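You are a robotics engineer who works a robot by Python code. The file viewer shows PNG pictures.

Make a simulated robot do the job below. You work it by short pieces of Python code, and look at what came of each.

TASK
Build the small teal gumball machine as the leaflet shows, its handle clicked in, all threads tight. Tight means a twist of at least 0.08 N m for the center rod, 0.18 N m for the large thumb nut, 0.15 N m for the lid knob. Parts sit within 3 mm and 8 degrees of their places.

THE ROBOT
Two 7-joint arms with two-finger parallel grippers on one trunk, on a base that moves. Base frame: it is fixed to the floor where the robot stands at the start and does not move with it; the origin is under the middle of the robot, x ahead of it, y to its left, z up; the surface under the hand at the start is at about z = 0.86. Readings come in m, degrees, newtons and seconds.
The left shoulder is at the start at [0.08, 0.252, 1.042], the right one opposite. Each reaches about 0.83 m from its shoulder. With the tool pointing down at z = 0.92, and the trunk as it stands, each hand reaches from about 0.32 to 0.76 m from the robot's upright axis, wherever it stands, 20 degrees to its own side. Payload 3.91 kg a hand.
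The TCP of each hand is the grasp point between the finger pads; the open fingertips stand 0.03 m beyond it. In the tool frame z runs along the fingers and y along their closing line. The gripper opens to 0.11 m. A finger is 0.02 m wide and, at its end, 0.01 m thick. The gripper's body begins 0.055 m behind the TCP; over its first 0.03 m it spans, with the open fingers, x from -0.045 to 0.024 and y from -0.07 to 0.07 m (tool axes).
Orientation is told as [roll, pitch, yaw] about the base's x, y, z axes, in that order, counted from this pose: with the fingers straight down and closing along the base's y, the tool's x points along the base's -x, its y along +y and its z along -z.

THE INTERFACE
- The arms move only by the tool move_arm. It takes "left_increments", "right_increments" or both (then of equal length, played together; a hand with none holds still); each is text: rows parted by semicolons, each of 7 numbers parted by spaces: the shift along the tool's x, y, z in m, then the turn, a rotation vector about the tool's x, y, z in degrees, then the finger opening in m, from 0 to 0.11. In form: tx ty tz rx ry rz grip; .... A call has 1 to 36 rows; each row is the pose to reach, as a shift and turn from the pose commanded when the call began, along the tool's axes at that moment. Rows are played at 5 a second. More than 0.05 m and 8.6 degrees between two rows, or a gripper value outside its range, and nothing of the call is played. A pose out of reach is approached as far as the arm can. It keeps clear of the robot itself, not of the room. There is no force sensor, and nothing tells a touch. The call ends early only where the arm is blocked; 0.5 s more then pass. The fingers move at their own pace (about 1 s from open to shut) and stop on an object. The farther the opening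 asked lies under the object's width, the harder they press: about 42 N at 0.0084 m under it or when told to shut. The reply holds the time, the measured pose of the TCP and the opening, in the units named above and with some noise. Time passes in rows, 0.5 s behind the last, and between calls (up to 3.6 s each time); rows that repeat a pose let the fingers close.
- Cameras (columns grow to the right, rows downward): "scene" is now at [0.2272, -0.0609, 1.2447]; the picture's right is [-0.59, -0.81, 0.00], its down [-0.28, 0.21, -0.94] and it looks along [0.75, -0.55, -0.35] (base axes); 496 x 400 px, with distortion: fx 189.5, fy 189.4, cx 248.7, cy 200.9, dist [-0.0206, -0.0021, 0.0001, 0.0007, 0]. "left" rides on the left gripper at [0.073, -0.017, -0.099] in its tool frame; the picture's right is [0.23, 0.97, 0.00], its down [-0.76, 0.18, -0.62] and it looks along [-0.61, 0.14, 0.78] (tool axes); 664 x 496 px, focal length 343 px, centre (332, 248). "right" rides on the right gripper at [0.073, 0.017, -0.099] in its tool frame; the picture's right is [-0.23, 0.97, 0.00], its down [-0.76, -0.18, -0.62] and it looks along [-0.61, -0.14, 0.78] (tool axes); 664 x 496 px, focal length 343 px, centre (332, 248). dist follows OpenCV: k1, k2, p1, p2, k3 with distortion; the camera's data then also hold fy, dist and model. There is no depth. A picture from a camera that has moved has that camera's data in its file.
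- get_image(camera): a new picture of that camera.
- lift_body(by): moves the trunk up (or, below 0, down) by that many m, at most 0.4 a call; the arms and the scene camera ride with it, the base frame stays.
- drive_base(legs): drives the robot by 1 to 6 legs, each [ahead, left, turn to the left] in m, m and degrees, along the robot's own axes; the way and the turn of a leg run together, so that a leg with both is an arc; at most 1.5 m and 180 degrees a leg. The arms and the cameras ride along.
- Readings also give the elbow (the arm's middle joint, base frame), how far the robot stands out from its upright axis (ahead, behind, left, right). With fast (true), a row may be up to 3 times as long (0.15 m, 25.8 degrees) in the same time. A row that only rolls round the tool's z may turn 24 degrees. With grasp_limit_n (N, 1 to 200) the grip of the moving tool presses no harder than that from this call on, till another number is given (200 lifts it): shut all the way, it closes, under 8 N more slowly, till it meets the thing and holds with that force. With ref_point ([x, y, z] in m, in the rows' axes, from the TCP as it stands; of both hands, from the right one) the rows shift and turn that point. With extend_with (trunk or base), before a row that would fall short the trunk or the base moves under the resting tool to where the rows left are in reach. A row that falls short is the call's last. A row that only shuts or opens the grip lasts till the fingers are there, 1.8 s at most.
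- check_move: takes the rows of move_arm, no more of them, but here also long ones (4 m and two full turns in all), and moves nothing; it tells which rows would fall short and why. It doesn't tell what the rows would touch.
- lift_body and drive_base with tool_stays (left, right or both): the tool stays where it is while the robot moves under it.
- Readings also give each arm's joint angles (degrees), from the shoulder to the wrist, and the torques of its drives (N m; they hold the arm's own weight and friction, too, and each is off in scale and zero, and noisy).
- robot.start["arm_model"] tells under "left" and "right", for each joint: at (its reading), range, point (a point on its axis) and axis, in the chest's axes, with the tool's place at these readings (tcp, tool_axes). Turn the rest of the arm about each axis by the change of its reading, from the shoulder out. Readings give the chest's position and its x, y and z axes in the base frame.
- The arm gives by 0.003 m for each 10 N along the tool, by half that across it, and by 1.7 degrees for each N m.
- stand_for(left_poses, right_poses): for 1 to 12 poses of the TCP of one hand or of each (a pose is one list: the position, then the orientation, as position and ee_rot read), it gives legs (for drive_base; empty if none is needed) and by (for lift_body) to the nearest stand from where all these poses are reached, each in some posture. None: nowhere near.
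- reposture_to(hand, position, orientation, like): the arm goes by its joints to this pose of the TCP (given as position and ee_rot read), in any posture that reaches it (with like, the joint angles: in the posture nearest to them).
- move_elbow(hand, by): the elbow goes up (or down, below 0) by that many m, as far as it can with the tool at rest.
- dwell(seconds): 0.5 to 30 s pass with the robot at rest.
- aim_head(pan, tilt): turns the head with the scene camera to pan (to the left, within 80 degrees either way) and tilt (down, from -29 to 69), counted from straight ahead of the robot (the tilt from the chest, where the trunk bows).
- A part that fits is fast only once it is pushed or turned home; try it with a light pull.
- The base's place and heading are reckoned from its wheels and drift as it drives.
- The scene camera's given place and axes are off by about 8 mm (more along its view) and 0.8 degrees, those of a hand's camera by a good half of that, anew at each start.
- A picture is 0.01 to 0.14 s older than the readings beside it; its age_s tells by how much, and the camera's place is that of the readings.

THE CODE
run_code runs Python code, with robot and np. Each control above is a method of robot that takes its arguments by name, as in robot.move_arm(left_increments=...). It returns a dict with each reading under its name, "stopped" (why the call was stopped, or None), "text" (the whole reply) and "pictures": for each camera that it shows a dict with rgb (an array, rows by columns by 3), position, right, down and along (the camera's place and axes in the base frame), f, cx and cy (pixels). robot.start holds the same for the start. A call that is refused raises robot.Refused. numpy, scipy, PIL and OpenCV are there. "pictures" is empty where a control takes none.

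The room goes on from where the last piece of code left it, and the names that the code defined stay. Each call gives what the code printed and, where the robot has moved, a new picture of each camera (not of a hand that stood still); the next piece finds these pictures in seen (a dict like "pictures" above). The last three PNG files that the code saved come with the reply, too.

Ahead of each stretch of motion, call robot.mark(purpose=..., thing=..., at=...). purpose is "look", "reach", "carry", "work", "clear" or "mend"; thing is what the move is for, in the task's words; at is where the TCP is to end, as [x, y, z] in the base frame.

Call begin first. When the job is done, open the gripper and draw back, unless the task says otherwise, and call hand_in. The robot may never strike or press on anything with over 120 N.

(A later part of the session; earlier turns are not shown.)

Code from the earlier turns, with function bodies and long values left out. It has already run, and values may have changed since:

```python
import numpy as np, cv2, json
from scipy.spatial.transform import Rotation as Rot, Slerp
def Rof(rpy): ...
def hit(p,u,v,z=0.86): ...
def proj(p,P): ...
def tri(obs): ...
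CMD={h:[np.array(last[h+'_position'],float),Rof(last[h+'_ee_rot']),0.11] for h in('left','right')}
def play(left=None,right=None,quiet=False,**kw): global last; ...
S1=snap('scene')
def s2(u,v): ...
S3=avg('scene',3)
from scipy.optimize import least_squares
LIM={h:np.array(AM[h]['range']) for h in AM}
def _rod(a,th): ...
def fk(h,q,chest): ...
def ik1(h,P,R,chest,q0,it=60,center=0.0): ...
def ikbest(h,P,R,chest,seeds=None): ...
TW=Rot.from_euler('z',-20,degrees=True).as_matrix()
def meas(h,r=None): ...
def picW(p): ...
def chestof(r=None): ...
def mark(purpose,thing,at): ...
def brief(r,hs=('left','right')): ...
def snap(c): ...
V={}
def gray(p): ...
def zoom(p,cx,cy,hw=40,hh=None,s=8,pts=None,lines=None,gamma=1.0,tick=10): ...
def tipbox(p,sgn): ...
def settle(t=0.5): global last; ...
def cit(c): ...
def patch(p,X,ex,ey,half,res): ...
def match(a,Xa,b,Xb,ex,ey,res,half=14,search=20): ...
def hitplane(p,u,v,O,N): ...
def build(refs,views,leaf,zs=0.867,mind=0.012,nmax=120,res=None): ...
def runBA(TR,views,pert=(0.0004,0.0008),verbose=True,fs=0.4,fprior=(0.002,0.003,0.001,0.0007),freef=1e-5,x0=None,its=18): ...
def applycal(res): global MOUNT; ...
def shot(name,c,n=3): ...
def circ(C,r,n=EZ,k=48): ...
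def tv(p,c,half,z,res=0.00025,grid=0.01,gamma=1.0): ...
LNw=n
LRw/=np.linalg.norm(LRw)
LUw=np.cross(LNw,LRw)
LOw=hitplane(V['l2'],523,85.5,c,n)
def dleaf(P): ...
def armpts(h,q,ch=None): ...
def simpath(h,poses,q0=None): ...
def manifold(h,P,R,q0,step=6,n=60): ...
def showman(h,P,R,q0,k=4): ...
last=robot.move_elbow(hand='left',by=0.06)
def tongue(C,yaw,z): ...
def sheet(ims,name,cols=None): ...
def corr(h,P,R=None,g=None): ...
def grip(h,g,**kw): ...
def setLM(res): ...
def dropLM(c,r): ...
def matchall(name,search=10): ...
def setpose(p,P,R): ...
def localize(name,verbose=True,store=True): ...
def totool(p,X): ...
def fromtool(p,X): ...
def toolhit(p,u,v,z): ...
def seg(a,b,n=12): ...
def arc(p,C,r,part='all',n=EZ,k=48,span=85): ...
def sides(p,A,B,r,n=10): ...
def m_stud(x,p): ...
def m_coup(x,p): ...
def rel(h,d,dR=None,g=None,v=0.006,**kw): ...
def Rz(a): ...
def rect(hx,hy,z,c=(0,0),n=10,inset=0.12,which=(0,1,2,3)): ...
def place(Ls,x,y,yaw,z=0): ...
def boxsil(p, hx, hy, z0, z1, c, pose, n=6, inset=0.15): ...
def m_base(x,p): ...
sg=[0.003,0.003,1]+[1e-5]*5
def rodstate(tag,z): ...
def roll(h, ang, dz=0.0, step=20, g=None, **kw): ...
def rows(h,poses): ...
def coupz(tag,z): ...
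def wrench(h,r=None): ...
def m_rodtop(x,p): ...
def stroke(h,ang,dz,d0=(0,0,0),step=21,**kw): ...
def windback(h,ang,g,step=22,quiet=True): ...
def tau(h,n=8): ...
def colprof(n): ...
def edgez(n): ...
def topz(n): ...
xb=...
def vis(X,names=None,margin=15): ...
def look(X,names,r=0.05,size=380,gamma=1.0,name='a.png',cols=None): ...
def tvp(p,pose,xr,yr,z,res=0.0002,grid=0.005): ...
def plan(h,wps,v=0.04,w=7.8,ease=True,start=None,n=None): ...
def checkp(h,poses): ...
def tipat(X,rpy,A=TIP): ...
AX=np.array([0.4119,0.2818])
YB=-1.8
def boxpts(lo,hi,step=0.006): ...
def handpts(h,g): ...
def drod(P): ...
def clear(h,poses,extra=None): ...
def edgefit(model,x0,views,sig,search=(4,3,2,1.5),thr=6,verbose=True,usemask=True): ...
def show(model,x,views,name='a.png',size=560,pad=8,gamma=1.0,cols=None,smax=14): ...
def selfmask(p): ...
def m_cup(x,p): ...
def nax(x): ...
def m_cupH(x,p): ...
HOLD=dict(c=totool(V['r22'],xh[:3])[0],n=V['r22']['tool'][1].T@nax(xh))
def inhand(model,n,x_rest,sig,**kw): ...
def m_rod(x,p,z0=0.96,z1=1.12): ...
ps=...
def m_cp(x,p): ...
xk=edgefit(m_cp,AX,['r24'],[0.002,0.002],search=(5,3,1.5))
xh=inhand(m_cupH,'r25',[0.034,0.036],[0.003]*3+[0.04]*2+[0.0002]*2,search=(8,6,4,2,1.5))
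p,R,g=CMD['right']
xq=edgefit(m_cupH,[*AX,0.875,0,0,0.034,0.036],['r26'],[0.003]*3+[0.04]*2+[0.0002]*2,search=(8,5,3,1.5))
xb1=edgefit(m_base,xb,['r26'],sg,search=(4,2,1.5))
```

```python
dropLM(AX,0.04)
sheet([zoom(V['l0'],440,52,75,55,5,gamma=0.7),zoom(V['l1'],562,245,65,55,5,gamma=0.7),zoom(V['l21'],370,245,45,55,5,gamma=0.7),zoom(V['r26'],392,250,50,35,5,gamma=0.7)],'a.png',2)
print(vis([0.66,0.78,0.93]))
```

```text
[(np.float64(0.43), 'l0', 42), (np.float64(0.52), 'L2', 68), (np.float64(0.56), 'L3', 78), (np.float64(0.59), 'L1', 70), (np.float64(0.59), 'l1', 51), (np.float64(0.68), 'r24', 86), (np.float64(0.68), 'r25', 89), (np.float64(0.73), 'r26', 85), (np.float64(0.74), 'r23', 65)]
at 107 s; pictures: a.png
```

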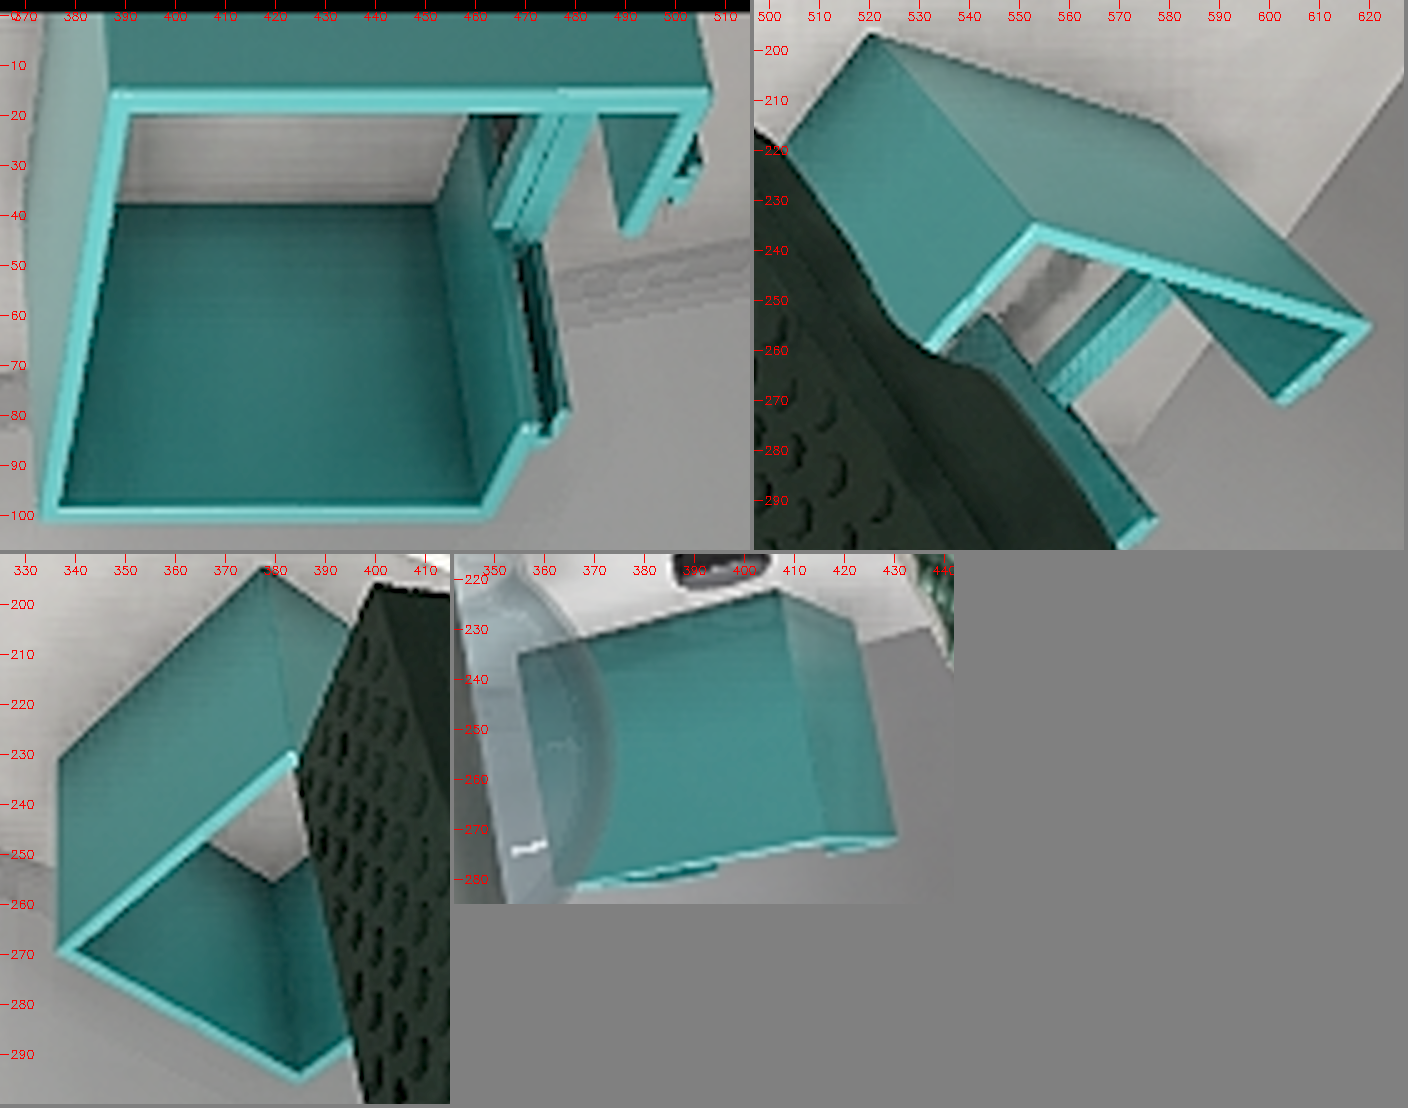

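```python
for nm,o in dict(topNR=[('l0',386.8,14.5),('l1',553,234),('l21',384,229.5)],topNL=[('l0',507.3,14.5),('l1',620.5,254.5)],topFR=[('l0',372.5,101.5),('l21',336,269.5)],topFL=[('l0',462.5,101.5),('l21',385,295.5)],botNR=[('l1',520.3,196.7),('l21',377.3,192.5),('r26',407,222)],notchN=[('l0',491,44.3),('l1',602.5,271)],notchF=[('l0',470.5,82),('l1',576.5,293.5)]).items():
    X,e=tri([(V[n],u,v) for n,u,v in o]);print(nm,X,np.abs(e).max())
```

```text
topNR [0.6151 0.706  0.9565] 0.6
topNL [0.6429 0.8098 0.9564] 0.1
topFR [0.7202 0.6781 0.9575] 0.2
topFL [0.7445 0.7813 0.9598] 0.5
botNR [0.6172 0.707  0.861 ] 0.3
notchN [0.6715 0.801  0.9575] 0.1
notchF [0.7161 0.7872 0.9584] 0.5
at 107 s; pictures: none, as the robot has not moved
```

```python
sheet([zoom(V['r20'],440,235,130,85,3,gamma=0.55,tick=20),zoom(picW(S3),165,260,70,64,4,gamma=0.6,tick=20)],'a.png')
S3w=picW(S3);S1w=picW(S1)
for nm,p,u,v in(('leg foot',S3w,172,280),('leg foot',S1w,153,283),('leg foot',V['pl'],462,128),('black',S1w,104,256),('black',V['pl'],545,178)):print(nm,hit(p,u,v,0.0))
print('table edge',hit(V['r20'],560,160),hit(V['r20'],100,254),hit(V['l2'],470,0),hit(V['l2'],660,80),'wall',hit(V['r1'],240,238),hit(V['l1'],330,275), 'left end',hit(V['l1'],625,205))
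print(last['stands out'])
```

```text
leg foot [0.3195 0.8472 0.    ]
leg foot [0.3205 0.8529 0.    ]
leg foot [0.3231 0.8322 0.    ]
black [0.2724 1.3052 0.    ]
black [0.2864 1.2582 0.    ]
table edge [0.2515 0.0444 0.86  ] [0.262  0.6482 0.86  ] [0.2642 0.3711 0.86  ] [0.2758 0.5342 0.86  ] wall [ 0.7654 -0.0761  0.86  ] [0.7883 0.4369 0.86  ] left end [0.6234 0.872  0.86  ]
[0.426, 0.28, 0.598, 0.48]
at 107 s; pictures: a.png
```

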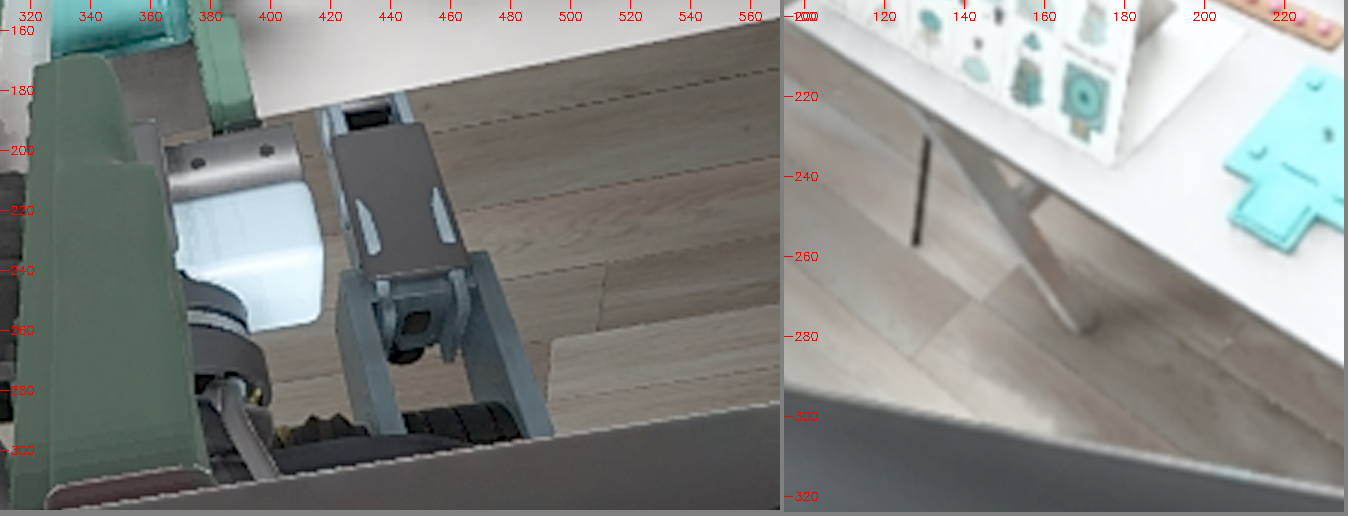

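```python
_ch=chestof
def withstand(u0,w0):
    global chestof
    c,R=_ch();c=c+np.array([u0-0.0374,w0-0.2428,0]);chestof=lambda r=None:(c,R)
def best_elbow(h,P,R,q0):
    M=manifold(h,P,R,q0)
    if not M:return 'unreachable'
    o=[]
    for q in M[::max(1,len(M)//6)]:
        S,rad,pts=armpts(h,q);o.append('el%s leaf %.3f rod %.3f m%d q7 %d'%(pts[3].round(2),(dleaf(S)-rad).min(),(drod(S)-rad).min(),np.minimum(q-LIM[h][:,0],LIM[h][:,1]-q).min(),q[6]))
    return '\n   '.join(o)
BC=np.array([0.680,0.744]);BY=75.5-180  # body frame: front along -x
A_body=np.array([0.0,0,0.018])
def bodygrasp(c,yaw,zb,tilt=22): return tipat(np.r_[c,zb]+Rz(yaw)@[-0.029,-0.052,0.097-0.016],(0,-tilt,yaw),A_body)
pb,Rb=bodygrasp(BC,BY,0.86);print(pb)
withstand(0.11,0.48);print('body pick\n  ',best_elbow('left',pb,Rb,[110,20,-80,60,90,-70,-60]))
pch,Rch=np.array([0.619,0.2255,0.90]),Rof((0,-8,-105.9));print('chute pick\n  ',best_elbow('right',pch,Rch,[90,30,-95,70,-80,70,-20]))
withstand(0.01,0.24)
for zb in(1.175,0.875):
    P,R=bodygrasp(AX,YB,zb);print('body place',P,'\n  ',best_elbow('left',P,R,[115,10,-110,110,70,-80,120]))
chestof=_ch
clear('left',[(*bodygrasp(AX,YB,zb),0.004) for zb in np.arange(1.175,0.874,-0.02)])
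```

```text
[0.6386 0.7916 0.9577]
body pick
   el[0.4  0.91 1.3 ] leaf 0.028 rod 0.465 m0 q7 -103
   el[0.39 0.94 1.27] leaf 0.013 rod 0.465 m19 q7 -94
   el[0.38 0.95 1.23] leaf -0.002 rod 0.465 m40 q7 -88
   el[0.37 0.95 1.19] leaf -0.016 rod 0.465 m36 q7 -85
   el[0.36 0.94 1.14] leaf -0.024 rod 0.465 m27 q7 -84
   el[0.36 0.92 1.1 ] leaf -0.034 rod 0.465 m16 q7 -85
   el[0.36 0.88 1.06] leaf -0.059 rod 0.463 m6 q7 -89
chute pick
   el[0.44 0.12 1.3 ] leaf 0.182 rod 0.087 m1 q7 -29
   el[0.43 0.08 1.25] leaf 0.188 rod 0.093 m19 q7 -25
   el[0.41 0.06 1.2 ] leaf 0.191 rod 0.096 m39 q7 -25
   el[0.39 0.06 1.15] leaf 0.192 rod 0.094 m28 q7 -28
   el[0.38 0.07 1.1 ] leaf 0.191 rod 0.083 m17 q7 -33
   el[0.36 0.1  1.05] leaf 0.188 rod 0.065 m8 q7 -41
   el[0.35 0.14 1.02] leaf 0.179 rod 0.039 m1 q7 -51
body place [0.3745 0.2309 1.2727] 
   el[0.16 0.49 1.55] leaf 0.266 rod 0.167 m1 q7 73
   el[0.2  0.51 1.53] leaf 0.266 rod 0.167 m9 q7 79
   el[0.23 0.53 1.51] leaf 0.266 rod 0.167 m17 q7 85
   el[0.27 0.54 1.47] leaf 0.266 rod 0.167 m26 q7 89
   el[0.3  0.54 1.43] leaf 0.260 rod 0.167 m24 q7 91
   el[0.32 0.54 1.39] leaf 0.211 rod 0.167 m14 q7 93
   el[0.34 0.52 1.35] leaf 0.163 rod 0.167 m4 q7 93
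body place [0.3745 0.2309 0.9727] 
   el[0.26 0.51 1.02] leaf 0.036 rod 0.031 m0 q7 74
   el[0.31 0.53 1.08] leaf 0.029 rod 0.031 m9 q7 88
   el[0.34 0.54 1.16] leaf 0.040 rod 0.031 m21 q7 100
   el[0.36 0.52 1.25] leaf 0.073 rod 0.031 m28 q7 109
   el[0.35 0.48 1.33] leaf 0.114 rod 0.031 m23 q7 118
   el[0.32 0.42 1.4 ] leaf 0.156 rod 0.031 m11 q7 125
left clearances {'rod-body': (0.0107, 10)}
at 107 s; pictures: none, as the robot has not moved
```

```python
def withstand(u0,w0,hd=0):
    global chestof
    c,R=_ch();c=Rz(hd)@(c-[0.0374,0.2428,0])+[u0,w0,0];R=Rz(hd)@R;chestof=lambda r=None:(c,R)
def armpts(h,q,ch=None):
    P,R,pts,_=fk(h,q,ch or chestof());k=np.linspace(0,1,12)[:,None]
    S=np.vstack([pts[1]+k*(pts[3]-pts[1]),pts[3]+k*(pts[5]-pts[3]),pts[5]+k*(P-0.13*R[:,2]-pts[5])]);rad=np.r_[np.full(12,0.073),np.linspace(0.073,0.058,12),np.full(12,0.052)]
    return S,rad,pts
def bestclear(h,P,R,mm=8):
    s=1 if h=='left' else -1;best=(-1,None,None)
    for q0 in ([110,20,-90,80,80*s,-70*s,0],[120,10,-110,90,50*s,-60*s,120*s],[120,10,-110,90,50*s,-60*s,-120*s]):
        for q in manifold(h,P,R,q0,step=8,n=14):
            if np.minimum(q-LIM[h][:,0],LIM[h][:,1]-q).min()<mm:continue
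            S,rad,pts=armpts(h,q);c=min((dleaf(S)-rad).min(),(drod(S[:24])-rad[:24]).min())
            if c>best[0]:best=(round(c,3),q.round(0).astype(int).tolist(),pts[3].round(2).tolist())
    return best
def bodygrasp(c,yaw,zb,opt):
    pos,hd={'A':((-0.031,-0.052),0),'G':((0.052,-0.031),90),'I':((0.031,-0.052),180)}[opt[0]]
    rp=(0,-22,yaw+hd) if opt[1]=='a' else (0,14,yaw+hd+180)
    return tipat(np.r_[c,zb]+Rz(yaw)@[*pos,0.097-0.016],rp,A_body)
for opt in('At','Ga','Gt'):
    P,R=bodygrasp(BC,BY,0.86,opt)
    for h,st in(('left',(0.04,0.24,0)),('left',(0.11,0.40,0)),('left',(0.12,0.52,0)),('left',(0.12,0.52,-25)),('right',(0.12,0.6,20))):
        withstand(*st);print(opt,h,st,bestclear(h,P,R))
for opt,h,st in(('At','left',(0.01,0.24,0)),('Gt','left',(0.04,0.2,0)),('Ga','left',(0.04,0.2,0)),('Gt','right',(0.02,0.24,0))):
    withstand(*st)
    for zb in(1.175,0.875):print('place',opt,h,zb,bestclear(h,*bodygrasp(AX,YB,zb,opt)))
chestof=_ch
```

```text
At left (0.04, 0.24, 0) (-1, None, None)
At left (0.11, 0.4, 0) (np.float64(0.013), [113, 44, -137, 67, 132, -62, 80], [0.38, 0.87, 1.28])
At left (0.12, 0.52, 0) (np.float64(0.036), [117, 35, -139, 79, 131, -53, 96], [0.41, 0.95, 1.31])
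At left (0.12, 0.52, -25) (np.float64(0.036), [126, 85, -136, 106, 100, -63, 115], [0.43, 1.02, 1.25])
At right (0.12, 0.6, 20) (-1, None, None)
Ga left (0.04, 0.24, 0) (np.float64(-0.031), [111, 50, -134, 66, 117, -39, -9], [0.29, 0.73, 1.27])
Ga left (0.11, 0.4, 0) (np.float64(-0.011), [119, 47, -138, 100, 81, -37, 43], [0.36, 0.88, 1.31])
Ga left (0.12, 0.52, 0) (np.float64(0.005), [119, 30, -138, 103, 74, -38, 67], [0.42, 0.92, 1.33])
Ga left (0.12, 0.52, -25) (np.float64(0.004), [122, 75, -138, 126, 55, -57, 74], [0.47, 0.98, 1.27])
Ga right (0.12, 0.6, 20) (np.float64(0.031), [108, 10, -121, 87, -102, 69, -64], [0.54, 0.45, 1.28])
Gt left (0.04, 0.24, 0) (-1, None, None)
Gt left (0.11, 0.4, 0) (np.float64(0.008), [119, 43, -138, 94, 95, -43, -147], [0.38, 0.86, 1.31])
Gt left (0.12, 0.52, 0) (np.float64(0.026), [120, 27, -138, 97, 93, -41, -128], [0.43, 0.9, 1.33])
Gt left (0.12, 0.52, -25) (np.float64(0.025), [123, 72, -137, 121, 69, -58, -114], [0.48, 0.97, 1.28])
Gt right (0.12, 0.6, 20) (np.float64(0.052), [113, 8, -128, 83, -86, 60, 108], [0.54, 0.46, 1.3])
place At left 1.175 (np.float64(0.253), [161, 6, -119, 102, 136, -66, -110], [0.2, 0.5, 1.53])
place At left 0.875 (np.float64(0.031), [134, -11, -139, 111, 93, -35, -70], [0.31, 0.41, 1.41])
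place Gt left 1.175 (np.float64(0.25), [160, -5, -139, 82, 153, -82, -46], [0.24, 0.4, 1.52])
place Gt left 0.875 (np.float64(0.0), [125, -5, -139, 92, 118, -57, -17], [0.36, 0.4, 1.37])
place Ga left 1.175 (np.float64(0.246), [158, -8, -136, 79, 147, -89, 138], [0.25, 0.39, 1.51])
place Ga left 0.875 (np.float64(0.008), [123, -9, -139, 88, 118, -65, 164], [0.36, 0.38, 1.36])
place Gt right 1.175 (np.float64(0.253), [157, 2, -137, 82, -13, 64, -48], [0.23, -0.0, 1.52])
place Gt right 0.875 (np.float64(0.035), [123, 2, -138, 92, -51, 34, -27], [0.35, -0.01, 1.36])
at 107 s; pictures: none, as the robot has not moved
```

```python
def armover(p,h,q,ch,s=2):
    S,rad,pts=armpts(h,q,ch);Ls=[]
    for c,r in list(zip(S,rad))[11::2]:
        d=p['position']-c;D=np.linalg.norm(d)
        if D>r*1.1:Ls.append(proj(p,circ(c+d/D*r*r/D,r*np.sqrt(1-r*r/D/D),d/D)))
    H,W=p['rgb'].shape[:2];return zoom(p,W/2,H/2,W//2,H//2,s,lines=Ls,tick=100,gamma=0.7)
s1=shot('s1','scene')
ql=[99.1,6.5,-128.1,128.7,42.8,-78.5,134.7]
a=armover(s1,'right',last['right_joint angles'],chestof(),3)[450:1100,650:]
b=armover(V['r12'],'left',ql,chestof(),1);c=armover(V['r7'],'left',ql,chestof(),1)
sheet([a,b[:400,:300],c[:330,380:]],'a.png')
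```

```text
at 107 s; pictures: a.png
```

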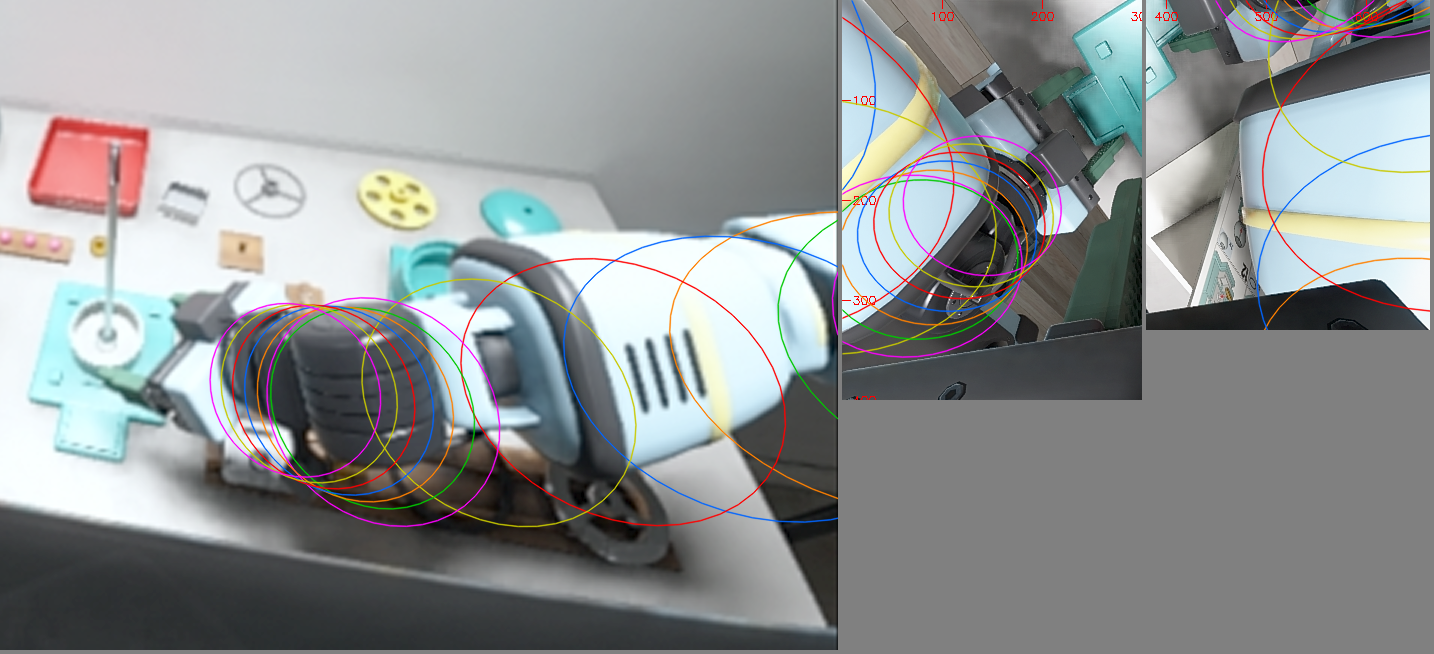

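```python
def armpts(h,q,ch=None):
    P,R,pts,axs=fk(h,q,ch or chestof());a=(pts[4]-pts[5])/np.linalg.norm(pts[4]-pts[5]);b=(pts[2]-pts[1])/np.linalg.norm(pts[2]-pts[1])
    du=np.linspace(0,0.29,11);df=np.array([0.25,0.225,0.2,0.175,0.15,0.13,0.11,0.09,0.07,0.045,0.02,0.0]);rf=np.array([0.052,0.055,0.06,0.064,0.066,0.067,0.068,0.066,0.052,0.042,0.044,0.048])
    S=np.vstack([pts[1]+du[:,None]*b,pts[3],pts[5]+df[:,None]*a,pts[5]+np.linspace(0.005,0.06,12)[:,None]*R[:,2]]);rad=np.r_[np.full(11,0.066),0.06,rf,np.full(12,0.047)]
    return S,rad,pts
a=armover(s1,'right',last['right_joint angles'],chestof(),2)[300:730,430:]
sheet([a,armover(V['r12'],'left',ql,chestof(),1)[:400,:300],armover(V['r7'],'left',ql,chestof(),1)[:330,380:]],'a.png')
for opt in('Aa','At'):
    P,R=bodygrasp(BC,BY,0.86,opt)
    for h,st in(('left',(0.09,0.5,0)),('left',(0.12,0.45,0)),('left',(0.12,0.52,0)),('left',(0.15,0.52,0)),('left',(0.11,0.52,-15))):
        withstand(*st);print(opt,h,st,bestclear(h,P,R))
chestof=_ch
```

```text
Aa left (0.09, 0.5, 0) (np.float64(0.031), [111, 33, -138, 64, 147, -60, -101], [0.39, 0.92, 1.28])
Aa left (0.12, 0.45, 0) (np.float64(0.029), [113, 43, -137, 70, -39, 60, 79], [0.39, 0.91, 1.28])
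Aa left (0.12, 0.52, 0) (np.float64(0.047), [115, 36, -139, 75, 142, -54, -94], [0.41, 0.95, 1.3])
Aa left (0.15, 0.52, 0) (np.float64(0.057), [117, 41, -138, 84, 136, -52, -89], [0.42, 0.98, 1.3])
Aa left (0.11, 0.52, -15) (np.float64(0.055), [118, 64, -135, 91, 123, -55, -82], [0.42, 1.0, 1.28])
At left (0.09, 0.5, 0) (np.float64(0.033), [114, 32, -139, 69, 137, -57, 89], [0.39, 0.91, 1.29])
At left (0.12, 0.45, 0) (np.float64(0.032), [115, 42, -138, 75, 130, -57, 88], [0.39, 0.91, 1.29])
At left (0.12, 0.52, 0) (np.float64(0.047), [117, 35, -139, 79, 131, -53, 96], [0.41, 0.95, 1.31])
At left (0.15, 0.52, 0) (np.float64(0.052), [117, 41, -135, 88, 122, -53, 104], [0.42, 0.97, 1.3])
At left (0.11, 0.52, -15) (np.float64(0.051), [121, 62, -137, 94, 114, -56, 108], [0.43, 0.99, 1.29])
at 107 s; pictures: a.png
```

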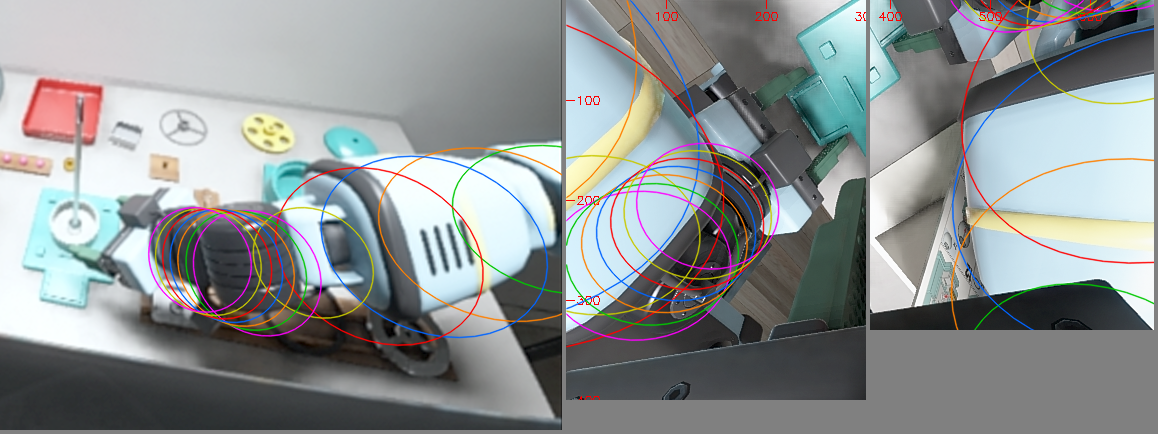

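```python
import re
for z in(0.78,0.70):
  for yy in(0.0,-0.1):
    for x in(0.26,0.22,0.18,0.14,0.10):
        ps=[(np.array([0.40,0.05,0.95]),Rof((0,0,30)),0.0),(np.array([0.0374+0.28,0.2428+yy,z]),Rof((0,10,0)),0.0),(np.array([0.0374+x,0.2428+yy,z]),Rof((0,35,0)),0.0)]
        t=robot.check_move(right_increments=rows('right',ps))['text'];print(z,yy,x,t[:150])
        if 'body' in t:break
```

```text
0.78 0.0 0.26 every row is in reach
0.78 0.0 0.22 every row is in reach
0.78 0.0 0.18 every row is in reach
0.78 0.0 0.14 every row is in reach
0.78 0.0 0.1 every row is in reach
0.78 -0.1 0.26 every row is in reach
0.78 -0.1 0.22 every row is in reach
0.78 -0.1 0.18 every row is in reach
0.78 -0.1 0.14 every row is in reach
0.78 -0.1 0.1 every row is in reach
0.7 0.0 0.26 every row is in reach
0.7 0.0 0.22 every row is in reach
0.7 0.0 0.18 every row is in reach
0.7 0.0 0.14 every row is in reach
0.7 0.0 0.1 every row is in reach
0.7 -0.1 0.26 every row is in reach
0.7 -0.1 0.22 every row is in reach
0.7 -0.1 0.18 every row is in reach
0.7 -0.1 0.14 every row is in reach
0.7 -0.1 0.1 every row is in reach
at 107 s; pictures: scene
```

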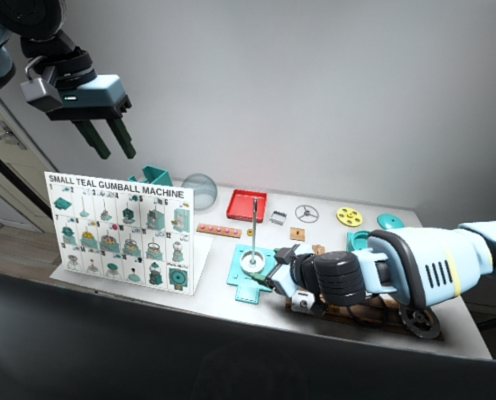

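```python
print(hit(S3w,10,232,0.0))
pr_=plan('right',[((0.38,0.15,1.02),(0,-35,35),0.075),((0.517,-0.117,1.06),(0,-8,-85),0.06)])
pl_=plan('left',[((0.50,0.505,1.23),(0,-18,-100),0.03)],n=len(pr_))
checkp('right',pr_);checkp('left',pl_);clear('right',pr_);clear('left',pl_)
mark("reach","chute",pch);play(left=pl_,right=pr_)
settle();shot('l27','left');localize('l27');shot('r27','right');localize('r27')
```

```text
[-0.1554  2.5291  0.    ]
right 20 rows: every row is in reach
left 20 rows: every row is in reach
right clearances {}
left clearances {}
left W pos [0.5012 0.5054 1.2281] rot [ -0.1 -18.3 -99.9] grip 0.0308 | err mm [ 1.2  0.4 -1.9] deg [-0.28  0.15  0.07]
   q [114.8, 51.3, -84.2, 90.7, 115.6, -97.4, -55.2] tau [15.93, -1.59, 8.0, -0.32, 0.22, 0.22, 0.08] elbow [0.273 0.736 1.312]
right W pos [ 0.5173 -0.1155  1.0615] rot [ -0.2  -7.9 -85.4] grip 0.0608 | err mm [0.3 1.5 1.5] deg [ 0.08  0.21 -0.43]
   q [104.5, 55.2, -96.7, 96.2, -94.0, 91.6, -53.9] tau [24.0, -1.01, 7.61, 1.99, -0.02, -0.07, 0.01] elbow [ 0.264 -0.268  1.263]
t 111.8 stopped None {"left joints allow a turn about the tool's z of": [120.0, -250.0], "right joints allow a turn about the tool's z of": [220.0, -110.0]} chest [0.03  0.243 1.252] base [0.1184, 0.2153, -20.3]
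l27 n 22 in 13 med 0.72 true tcp [0.5005 0.5053 1.2279] -read mm [-0.6  0.1 -0.2] deg [ 0.04 -0.   -0.03] sd [0.4 0.4 0.6]
r27 n 3 in 1 med 1.4 true tcp [ 0.5178 -0.1157  1.0608] -read mm [ 0.5 -0.  -0.7] deg [ 0.02 -0.03 -0.  ] sd [0.6 0.6 0.7]
at 112 s; pictures: scene, right, left
```

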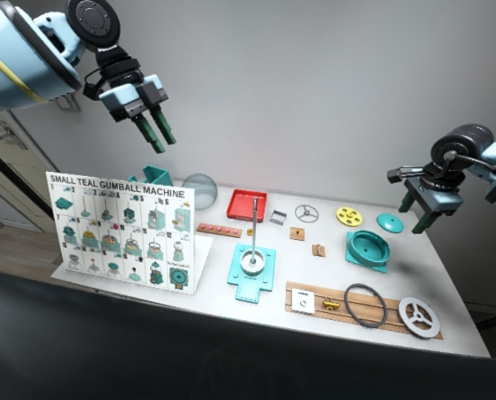

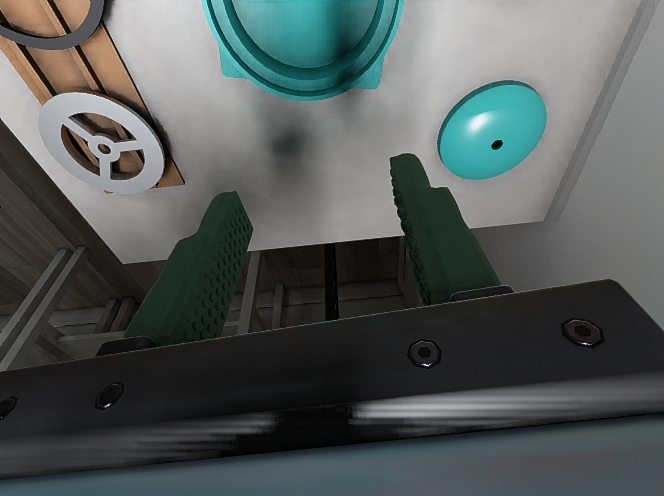

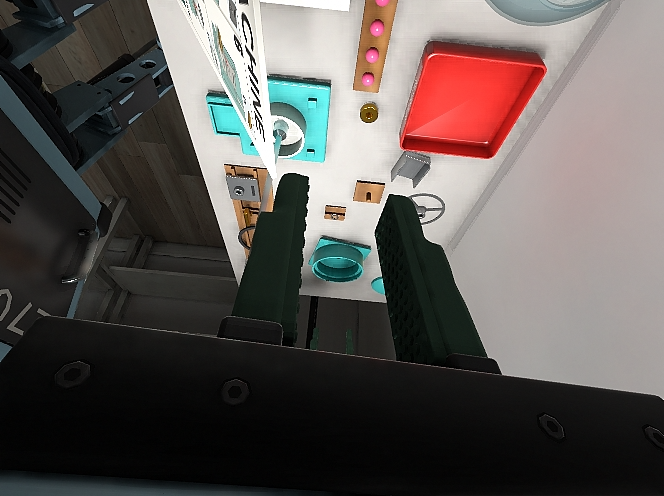

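```python
TW0=TW.copy();OT=np.zeros(3)   # W = TW.T @ base + OT
def meas(h,r=None):
    r=r or last;return TW.T@np.array(r[h+'_position'],float)+OT,TW.T@Rof(r[h+'_ee_rot'])
def picW(p):
    p=dict(p)
    for k in('position','right','down','along'):p[k]=TW.T@np.array(p[k])
    p['position']=p['position']+OT;return p
def chestof(r=None):
    r=r or last;return TW.T@np.array(r['chest position'])+OT,TW.T@np.array(r['chest axes']).T
_ch=chestof
def mark(purpose,thing,at): robot.mark(purpose=purpose,thing=thing,at=[round(float(x),4) for x in TW@(np.array(at,float)-OT)])
def drive(legs):
    global last
    d={h:(meas(h)[1].T@(CMD[h][0]-meas(h)[0]),meas(h)[1].T@CMD[h][1]) for h in CMD}
    last=robot.drive_base(legs=legs);print(last['text'][-120:]);settle()
    for h in CMD:P,R=meas(h);CMD[h][0],CMD[h][1]=P+R@d[h][0],R@d[h][1]
def reodo(names,search=28):
    global TW,OT
    data=[]
    for n in names:
        p=V[n];Pt,Rt=p['tool'];setpose(p,Pt+Rt@MOUNT[p['cam']][0],Rt@MOUNT[p['cam']][1]);M=matchall(n,search);print(n,len(M),end='; ')
        if M:data.append((p,np.array([t['X'] for t,_ in M]),np.array([u for _,u in M])))
    C=np.array([0.5,0.4,0])
    def f(x):return np.concatenate([(proj(p,(X-C-[x[0],x[1],0])@Rz(x[2])+C)-U).ravel() for p,X,U in data])
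    x=np.zeros(3)
    for fs in(6,3,1.5,0.8):x=least_squares(f,x,loss='cauchy',f_scale=fs,x_scale=[0.001,0.001,0.1]).x
    e=np.linalg.norm(f(x).reshape(-1,2),axis=1);print('odo fix',x,'med',np.median(e).round(2),'in',(e<1.5).sum(),'/',len(e))
    A=Rz(x[2]);T=lambda P:A@(P-C)+C+[x[0],x[1],0]
    OT=T(OT);TW=TW@A.T
    for h in CMD:CMD[h][0],CMD[h][1]=T(CMD[h][0]),A@CMD[h][1]
    for n in names:
        P,R=V[n]['tool'];V[n]['tool']=(T(P),A@R);localize(n)
mark("reach","body",pb)
drive([[0.092,0.297,0]]);shot('l28','left');shot('r28','right');reodo(['l28','r28']);brief(last)
```

```text
est axes: [[0.9255, -0.3379, -0.1711], [0.3429, 0.9394, -0.0004], [0.1609, -0.0583, 0.9853]]
head pan, tilt: [9.9, 44.9]
l28 8; r28 21; odo fix [-0.0005  0.0043  0.3151] med 0.43 in 26 / 29
l28 n 7 in 7 med 0.67 true tcp [0.5894 0.8007 1.2291] -read mm [-0.1  0.1 -0.1] deg [0.03 0.02 0.02] sd [0.7 0.8 0.7]
r28 n 20 in 16 med 0.4 true tcp [0.6107 0.1805 1.061 ] -read mm [ 0.  -0.2  0. ] deg [ 0.02 -0.   -0.01] sd [0.5 0.4 0.5]
left W pos [0.5895 0.8006 1.2292] rot [ -0.1 -18.3 -99.5] grip 0.0308 | err mm [ 1.1  0.2 -1.9] deg [-0.28  0.14  0.17]
   q [114.9, 51.3, -84.2, 90.7, 115.6, -97.3, -55.1] tau [15.95, -1.71, 8.28, -0.77, 0.27, 0.12, 0.01] elbow [0.361 1.025 1.311]
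right W pos [0.6106 0.1807 1.061 ] rot [ -0.1  -8.  -85. ] grip 0.0608 | err mm [0.4 1.3 1.5] deg [-0.01  0.1  -0.31]
   q [104.5, 55.3, -96.7, 96.4, -94.1, 91.6, -53.9] tau [23.64, -1.22, 7.55, 1.89, -0.11, 0.08, -0.02] elbow [0.355 0.024 1.264]
t 116.3 stopped None {} chest [0.123 0.536 1.254] base [0.3034, 0.4596, -20.3]
at 116 s; pictures: scene, right, left
```

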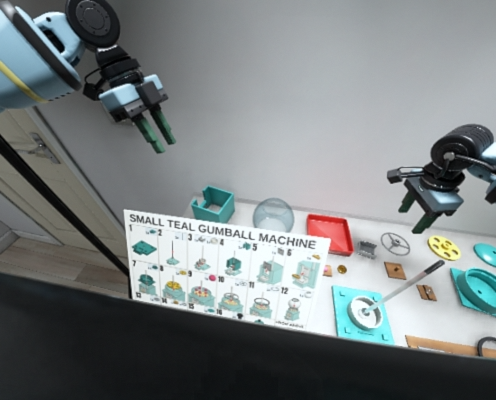

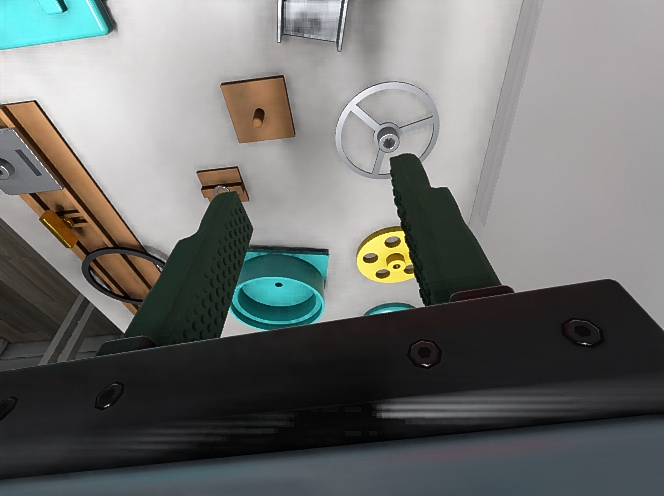

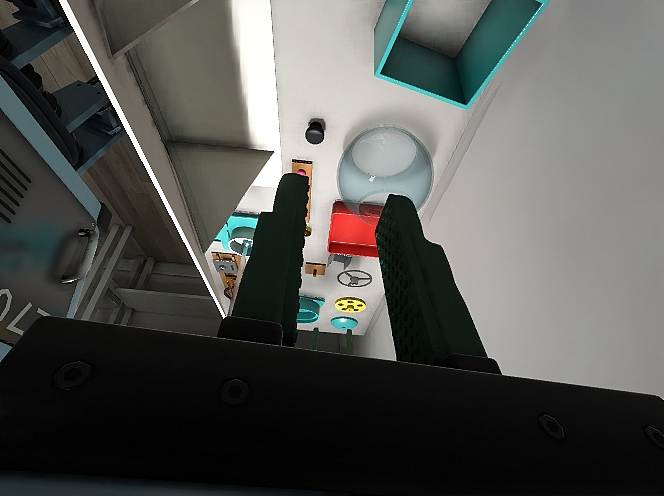

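```python
def armclear(h):
    S,rad,pts=armpts(h,last[h+'_joint angles']);print(h,'arm: leaf %.3f rod %.3f'%((dleaf(S)-rad).min(),(drod(S)-rad).min()))
def simclear(h,ps):
    o=[]
    for q,e,el,d in simpath(h,ps):
        S,rad,_=armpts(h,q);o.append((round(d,3),round((drod(S)-rad).min(),3)))
    o=np.array(o);print(h,'sim min leaf/rod',o.min(0),'end',o[-1],'q',q.round(0),'elbow',el.round(2))
pb,Rb=bodygrasp(BC,BY,0.86,'Aa')
pl_=plan('left',[(pb+[0,0,0.075],Rb,0.03)],v=0.03);pr_=plan('right',[(pch+[0,0,0.06],Rch,0.062)],v=0.03,n=len(pl_))
simclear('left',pl_+[(pb,Rb,0.03)]);simclear('right',pr_+[(pch,Rch,0.06)]);checkp('left',pl_+[(pb,Rb,0.03)]);checkp('right',pr_+[(pch,Rch,0.06)])
mark("reach","body",pb);play(left=pl_,right=pr_);armclear('left');armclear('right')
settle();shot('l29','left');localize('l29');shot('r29','right');localize('r29')
```

```text
left sim min leaf/rod [0.033 0.511] end [0.033 0.511] q [ 88.  45. -92.  78. 106. -72. -76.] elbow [0.39 1.   1.2 ]
right sim min leaf/rod [0.194 0.1  ] end [0.194 0.1  ] q [  89.   44. -102.   86. -101.   77.  -29.] elbow [0.4  0.07 1.2 ]
left 9 rows: every row is in reach
right 9 rows: every row is in reach
left W pos [0.6404 0.7938 1.0303] rot [  -0.1  -22.3 -104.4] grip 0.0308 | err mm [ 1.3  0.3 -2.4] deg [-0.27  0.16  0.08]
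   q [94.5, 46.8, -89.2, 80.6, 108.3, -79.5, -73.4] tau [18.08, 1.68, 8.44, 0.74, 0.3, 0.17, 0.08] elbow [0.385 1.008 1.225]
right W pos [0.6202 0.2262 0.9606] rot [  -0.2   -8.1 -106.1] grip 0.0614 | err mm [1.2 0.7 0.6] deg [-0.04  0.22 -0.21]
   q [93.9, 46.2, -98.6, 89.6, -98.0, 84.2, -28.8] tau [25.1, 0.75, 6.96, 2.27, -0.14, -0.02, -0.06] elbow [0.39  0.062 1.221]
t 118.4 stopped None {"left joints allow a turn about the tool's z of": [100.0, -250.0], "right joints allow a turn about the tool's z of": [200.0, -140.0]} chest [0.123 0.535 1.254] base [0.3034, 0.4595, -20.3]
left arm: leaf 0.057 rod 0.511
right arm: leaf 0.195 rod 0.103
l29 n 5 in 3 med 0.66 true tcp [0.6403 0.7938 1.0307] -read mm [ 0.1 -0.1  0.3] deg [-0.03  0.    0.04] sd [0.7 0.8 0.7]
r29 few landmarks 2
at 119 s; pictures: scene, right, left
```

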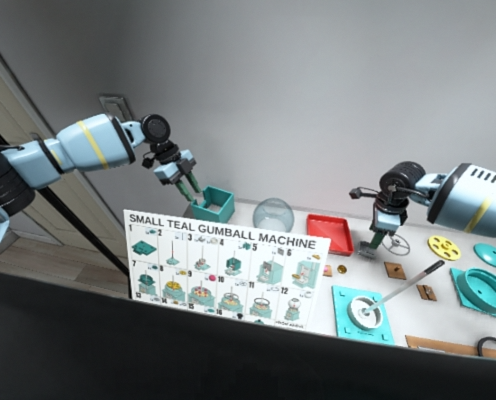

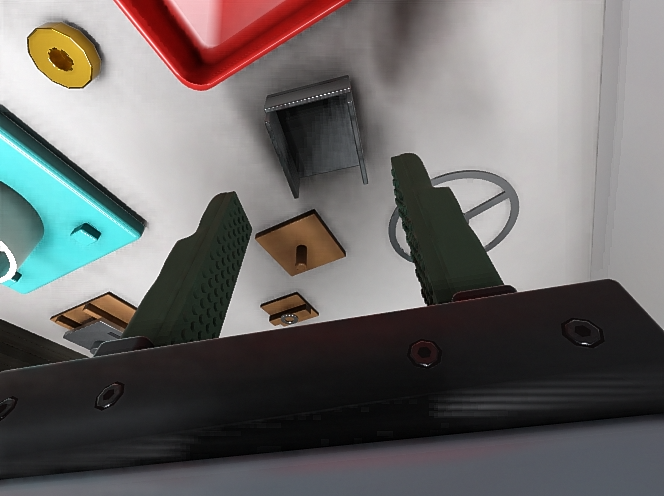

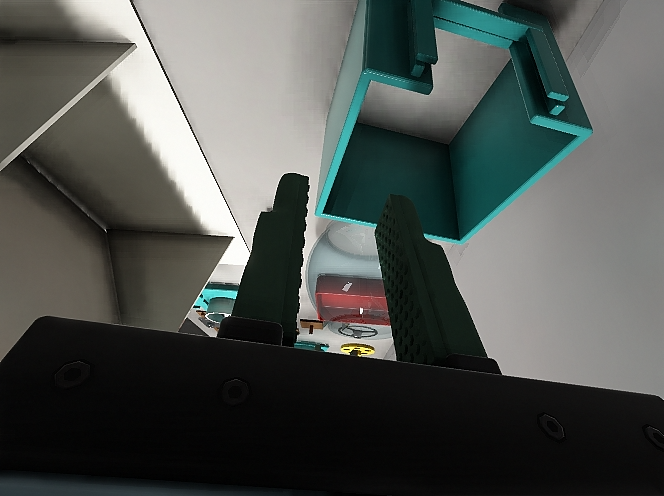

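```python
print('leaf top left',hitplane(V['l21'],628,279,LOw,LNw),(hitplane(V['l21'],628,279,LOw,LNw)-LOw)@np.array([LRw,LUw]).T)
def Rpose(x): return Rot.from_rotvec([x[3],x[4],0],degrees=True).as_matrix()@Rz(x[5])
def put(Ls,x):
    R=Rpose(x);return [(L[0]@R.T+x[:3],L[1]) if isinstance(L,tuple) else L@R.T+x[:3] for L in Ls]
def m_body(x,p):
    a,t,H=x[6:9];q=Rpose(x).T@(p['position']-x[:3]);o=[]
    o+=rect(a,a,H,n=14,inset=0.06,which=(0,2,3))+rect(a-t,a-t,H,n=14,inset=0.06,which=(0,2,3))
    for s in(-1,1):o+=[seg((-a,s*0.036,H),(-a,s*0.051,H),4),seg((-a+t,s*0.029,H),(-a+t,s*0.047,H),4)]
    face=[q[1]>a,q[0]<-a,q[1]<-a,q[0]>a];C=[(a,a),(-a,a),(-a,-a),(a,-a)]
    for i in range(4):
        if face[i] and i!=1:o+=rect(a,a,0.0002,n=10,inset=0.08,which=(i,))
        if face[i]!=face[i-1]:o+=[seg((*C[i],0.008),(*C[i],H-0.008),10)]
    return put(o,x)
sg6=[0.003,0.003,1e-5,1e-3,1e-3,2]
xbd=edgefit(m_body,[*BC,0.86,0,0,BY,0.054,0.004,0.097],['l29','l28','l0','l21','l1'],sg6+[0.001,0.0005,0.002],search=(4,3,2,1.5))
xbd1=edgefit(m_body,xbd,['l29'],[0.003,0.003,0.001,1e-3,1e-3,1]+[1e-5]*3,search=(3,2,1.5))
def m_chute(x,p):
    L,W,H=x[6:9];q=Rpose(x).T@(p['position']-x[:3]);o=[]
    for s in(-1,1):
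        if q[1]*s>W:o+=[seg((-L+0.004,s*W,0.0002),(L-0.003,s*W,0.0002),10)]
        else:o+=[seg((-L+0.006,s*W,H),(L-0.003,s*W,H),10)]
        o+=[seg((L,s*(W-0.001),0.005),(L,s*(W-0.001),H-0.002),4)][:int(abs(q[1])>W)]
    if q[0]<-L:o+=[seg((-L,-W+0.003,0.0002),(-L,W-0.003,0.0002),10),seg((L,-W+0.005,0.002),(L,W-0.005,0.002),8)]
    if q[0]>L:o+=[seg((L,-W+0.003,0.0002),(L,W-0.003,0.0002),10)]
    return put(o,x)
xch=edgefit(m_chute,[0.6158,0.2139,0.86,0,0,-105.9,0.0257,0.0217,0.0225],['r29','r3','r7','l2','pl','r26'],sg6+[0.001]*3,search=(3,2,1.5))
xch1=edgefit(m_chute,xch,['r29'],[0.003,0.003,0.0005,1e-3,1e-3,1]+[1e-5]*3,search=(3,2,1.5))
sheet(show(m_body,xbd1,['l29'],None,900,gamma=0.65)+show(m_chute,xch1,['r29'],None,700,gamma=0.6),'a.png')
```

```text
leaf top left [0.458  0.8497 1.1253] [-0.4189  0.3003]
fit [   0.6813    0.7448    0.86     -0.        0.     -104.8546    0.0542    0.0043    0.0964] +- [0.0001 0.0001 0.     0.001  0.001  0.0662 0.     0.0001 0.0001] n 421 / 680 med 0.4
fit [   0.6811    0.7452    0.8599   -0.        0.     -104.5287    0.0542    0.0043    0.0964] +- [0.0001 0.0001 0.0001 0.001  0.001  0.0805 0.     0.     0.    ] n 109 / 130 med 0.38
fit [   0.6147    0.2138    0.86      0.       -0.     -105.7625    0.0261    0.0215    0.0217] +- [0.0001 0.0001 0.     0.001  0.001  0.1901 0.0001 0.0001 0.0002] n 199 / 236 med 0.2
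fit [   0.6146    0.2139    0.8601    0.       -0.     -106.029     0.0261    0.0215    0.0217] +- [0.0002 0.0002 0.0004 0.001  0.001  0.292  0.     0.     0.    ] n 35 / 46 med 0.22
at 119 s; pictures: a.png
```

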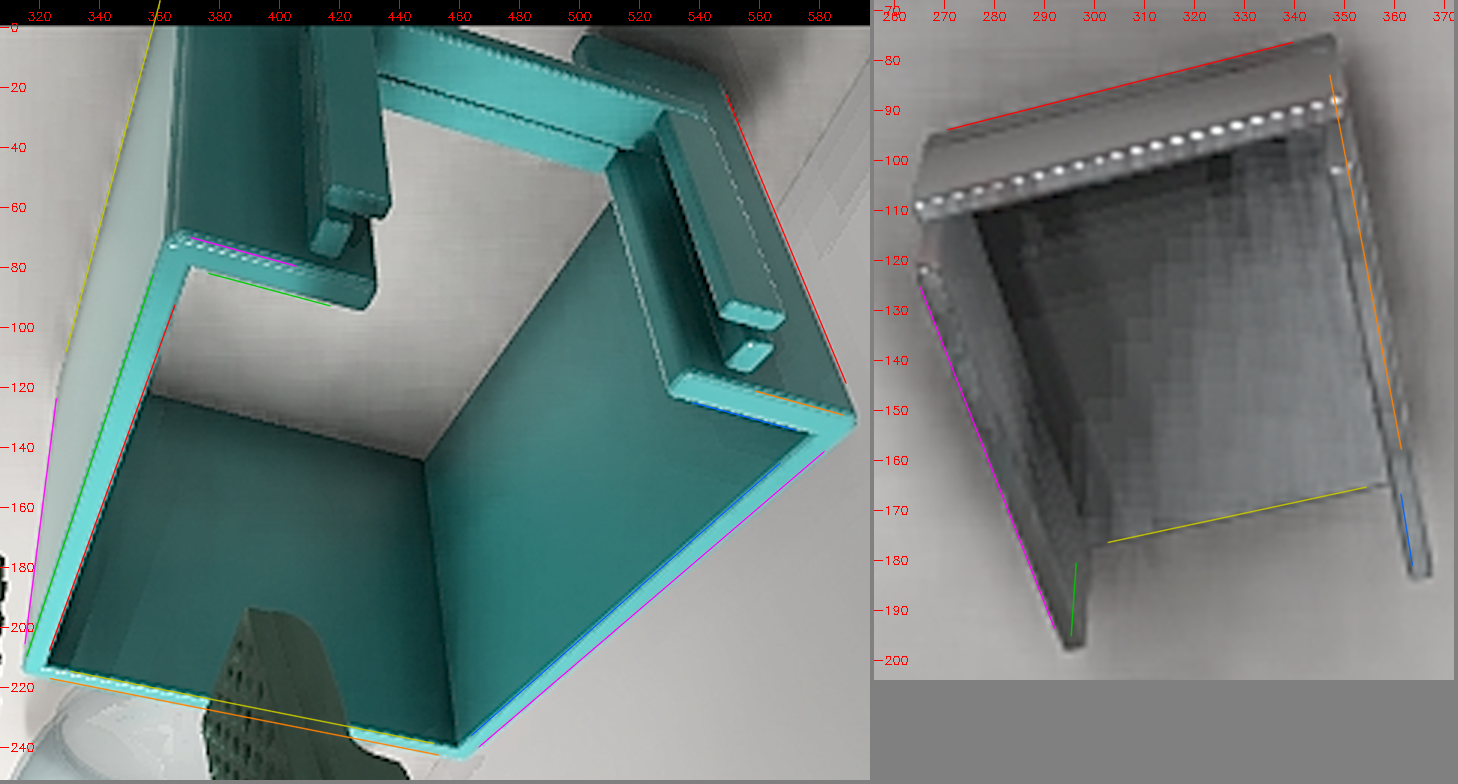

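```python
def dleaf(P):
    d=np.atleast_2d(P)-LOw;s=d@LRw;t=d@LUw;nn=d@LNw
    return np.sqrt((s-np.clip(s,-0.423,0.002))**2+(t-np.clip(t,0,0.305))**2+nn**2)
yb=-104.65;pb,Rb=tipat(np.r_[0.6812,0.7451,0.86]+Rz(yb)@[-0.028,-0.0521,0.0964-0.016],(0,-24,yb),A_body)
yc=-105.9;pch,Rch=tipat(np.r_[0.6146,0.2139,0.871]+Rz(yc)@[-0.008,0,0],(0,-8,yc),np.array([0,0,0.029]))
def err(h,k=0.7): return k*(meas(h)[0]-CMD[h][0])
def rerr(h,R,k=1.0): return Rot.from_rotvec(-k*Rot.from_matrix(meas(h)[1]@CMD[h][1].T).as_rotvec()).as_matrix()@R
pl_=plan('left',[(pb-err('left'),rerr('left',Rb),0.022)],v=0.018);pr_=plan('right',[(pch-err('right'),rerr('right',Rch),0.056)],v=0.018,n=len(pl_));simclear('left',pl_)
play(left=pl_,right=pr_);armclear('left');print('left off',(meas('left')[0]-pb)@Rb*1e3,'right off',(meas('right')[0]-pch)@Rch*1e3)
shot('l30','left');shot('r30','right')
xbd2=edgefit(m_body,xbd1,['l30'],[0.003,0.003,0.001,1e-3,1e-3,1]+[1e-5]*3,search=(5,3,2,1.5))
print('wall in tool',totool(V['l30'],xbd2[:3]+Rz(xbd2[5])@[-0.028,-0.0521,0.08]))
xch2=edgefit(m_chute,xch1,['r30'],[0.003,0.003,0.0005,1e-3,1e-3,1]+[1e-5]*3,search=(5,3,2,1.5));print('chute in tool',totool(V['r30'],xch2[:3]))
```

```text
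left sim min leaf/rod [0.057 0.511] end [0.057 0.511] q [ 87.  45. -91.  78. 107. -73. -78.] elbow [0.39 1.   1.2 ]
left W pos [0.6394 0.7919 0.9555] rot [  -0.1  -23.9 -104.7] grip 0.022 | err mm [ 0.5 -0.3 -2.9] deg [-0.17  0.14  0.14]
   q [86.8, 44.7, -90.5, 76.3, 107.3, -72.7, -78.8] tau [17.74, 1.93, 8.0, 0.65, 0.41, 0.03, -0.03] elbow [0.388 0.999 1.195]
right W pos [0.6176 0.225  0.9009] rot [   0.4   -7.8 -106.2] grip 0.0561 | err mm [ 0.4 -0.1  1.4] deg [ 0.04 -0.22 -0.44]
   q [87.8, 44.5, -100.2, 86.1, -101.9, 77.7, -28.8] tau [25.84, 1.92, 7.07, 2.83, -0.08, 0.18, 0.01] elbow [0.394 0.072 1.194]
t 120.9 stopped None {"left joints allow a turn about the tool's z of": [90.0, -270.0], "right joints allow a turn about the tool's z of": [200.0, -140.0]} chest [0.122 0.535 1.254] base [0.3034, 0.4595, -20.3]
left arm: leaf 0.056 rod 0.511
left off [-0.0237 -0.1591  1.4815] right off [-0.6747 -0.2089 -1.099 ]
fit [   0.6812    0.7457    0.8592   -0.        0.0001 -104.4431    0.0542    0.0043    0.0964] +- [0.0001 0.0001 0.0001 0.001  0.001  0.1649 0.     0.     0.    ] n 77 / 130 med 0.36
wall in tool [[ 0.0008 -0.      0.0175]]
fit [   0.6152    0.2146    0.862     0.        0.     -106.1001    0.0261    0.0215    0.0217] +- [0.0001 0.0002 0.0003 0.001  0.001  0.2611 0.     0.     0.    ] n 37 / 38 med 0.36
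chute in tool [[-0.0053  0.0004  0.04  ]]
at 121 s; pictures: scene, right, left
```

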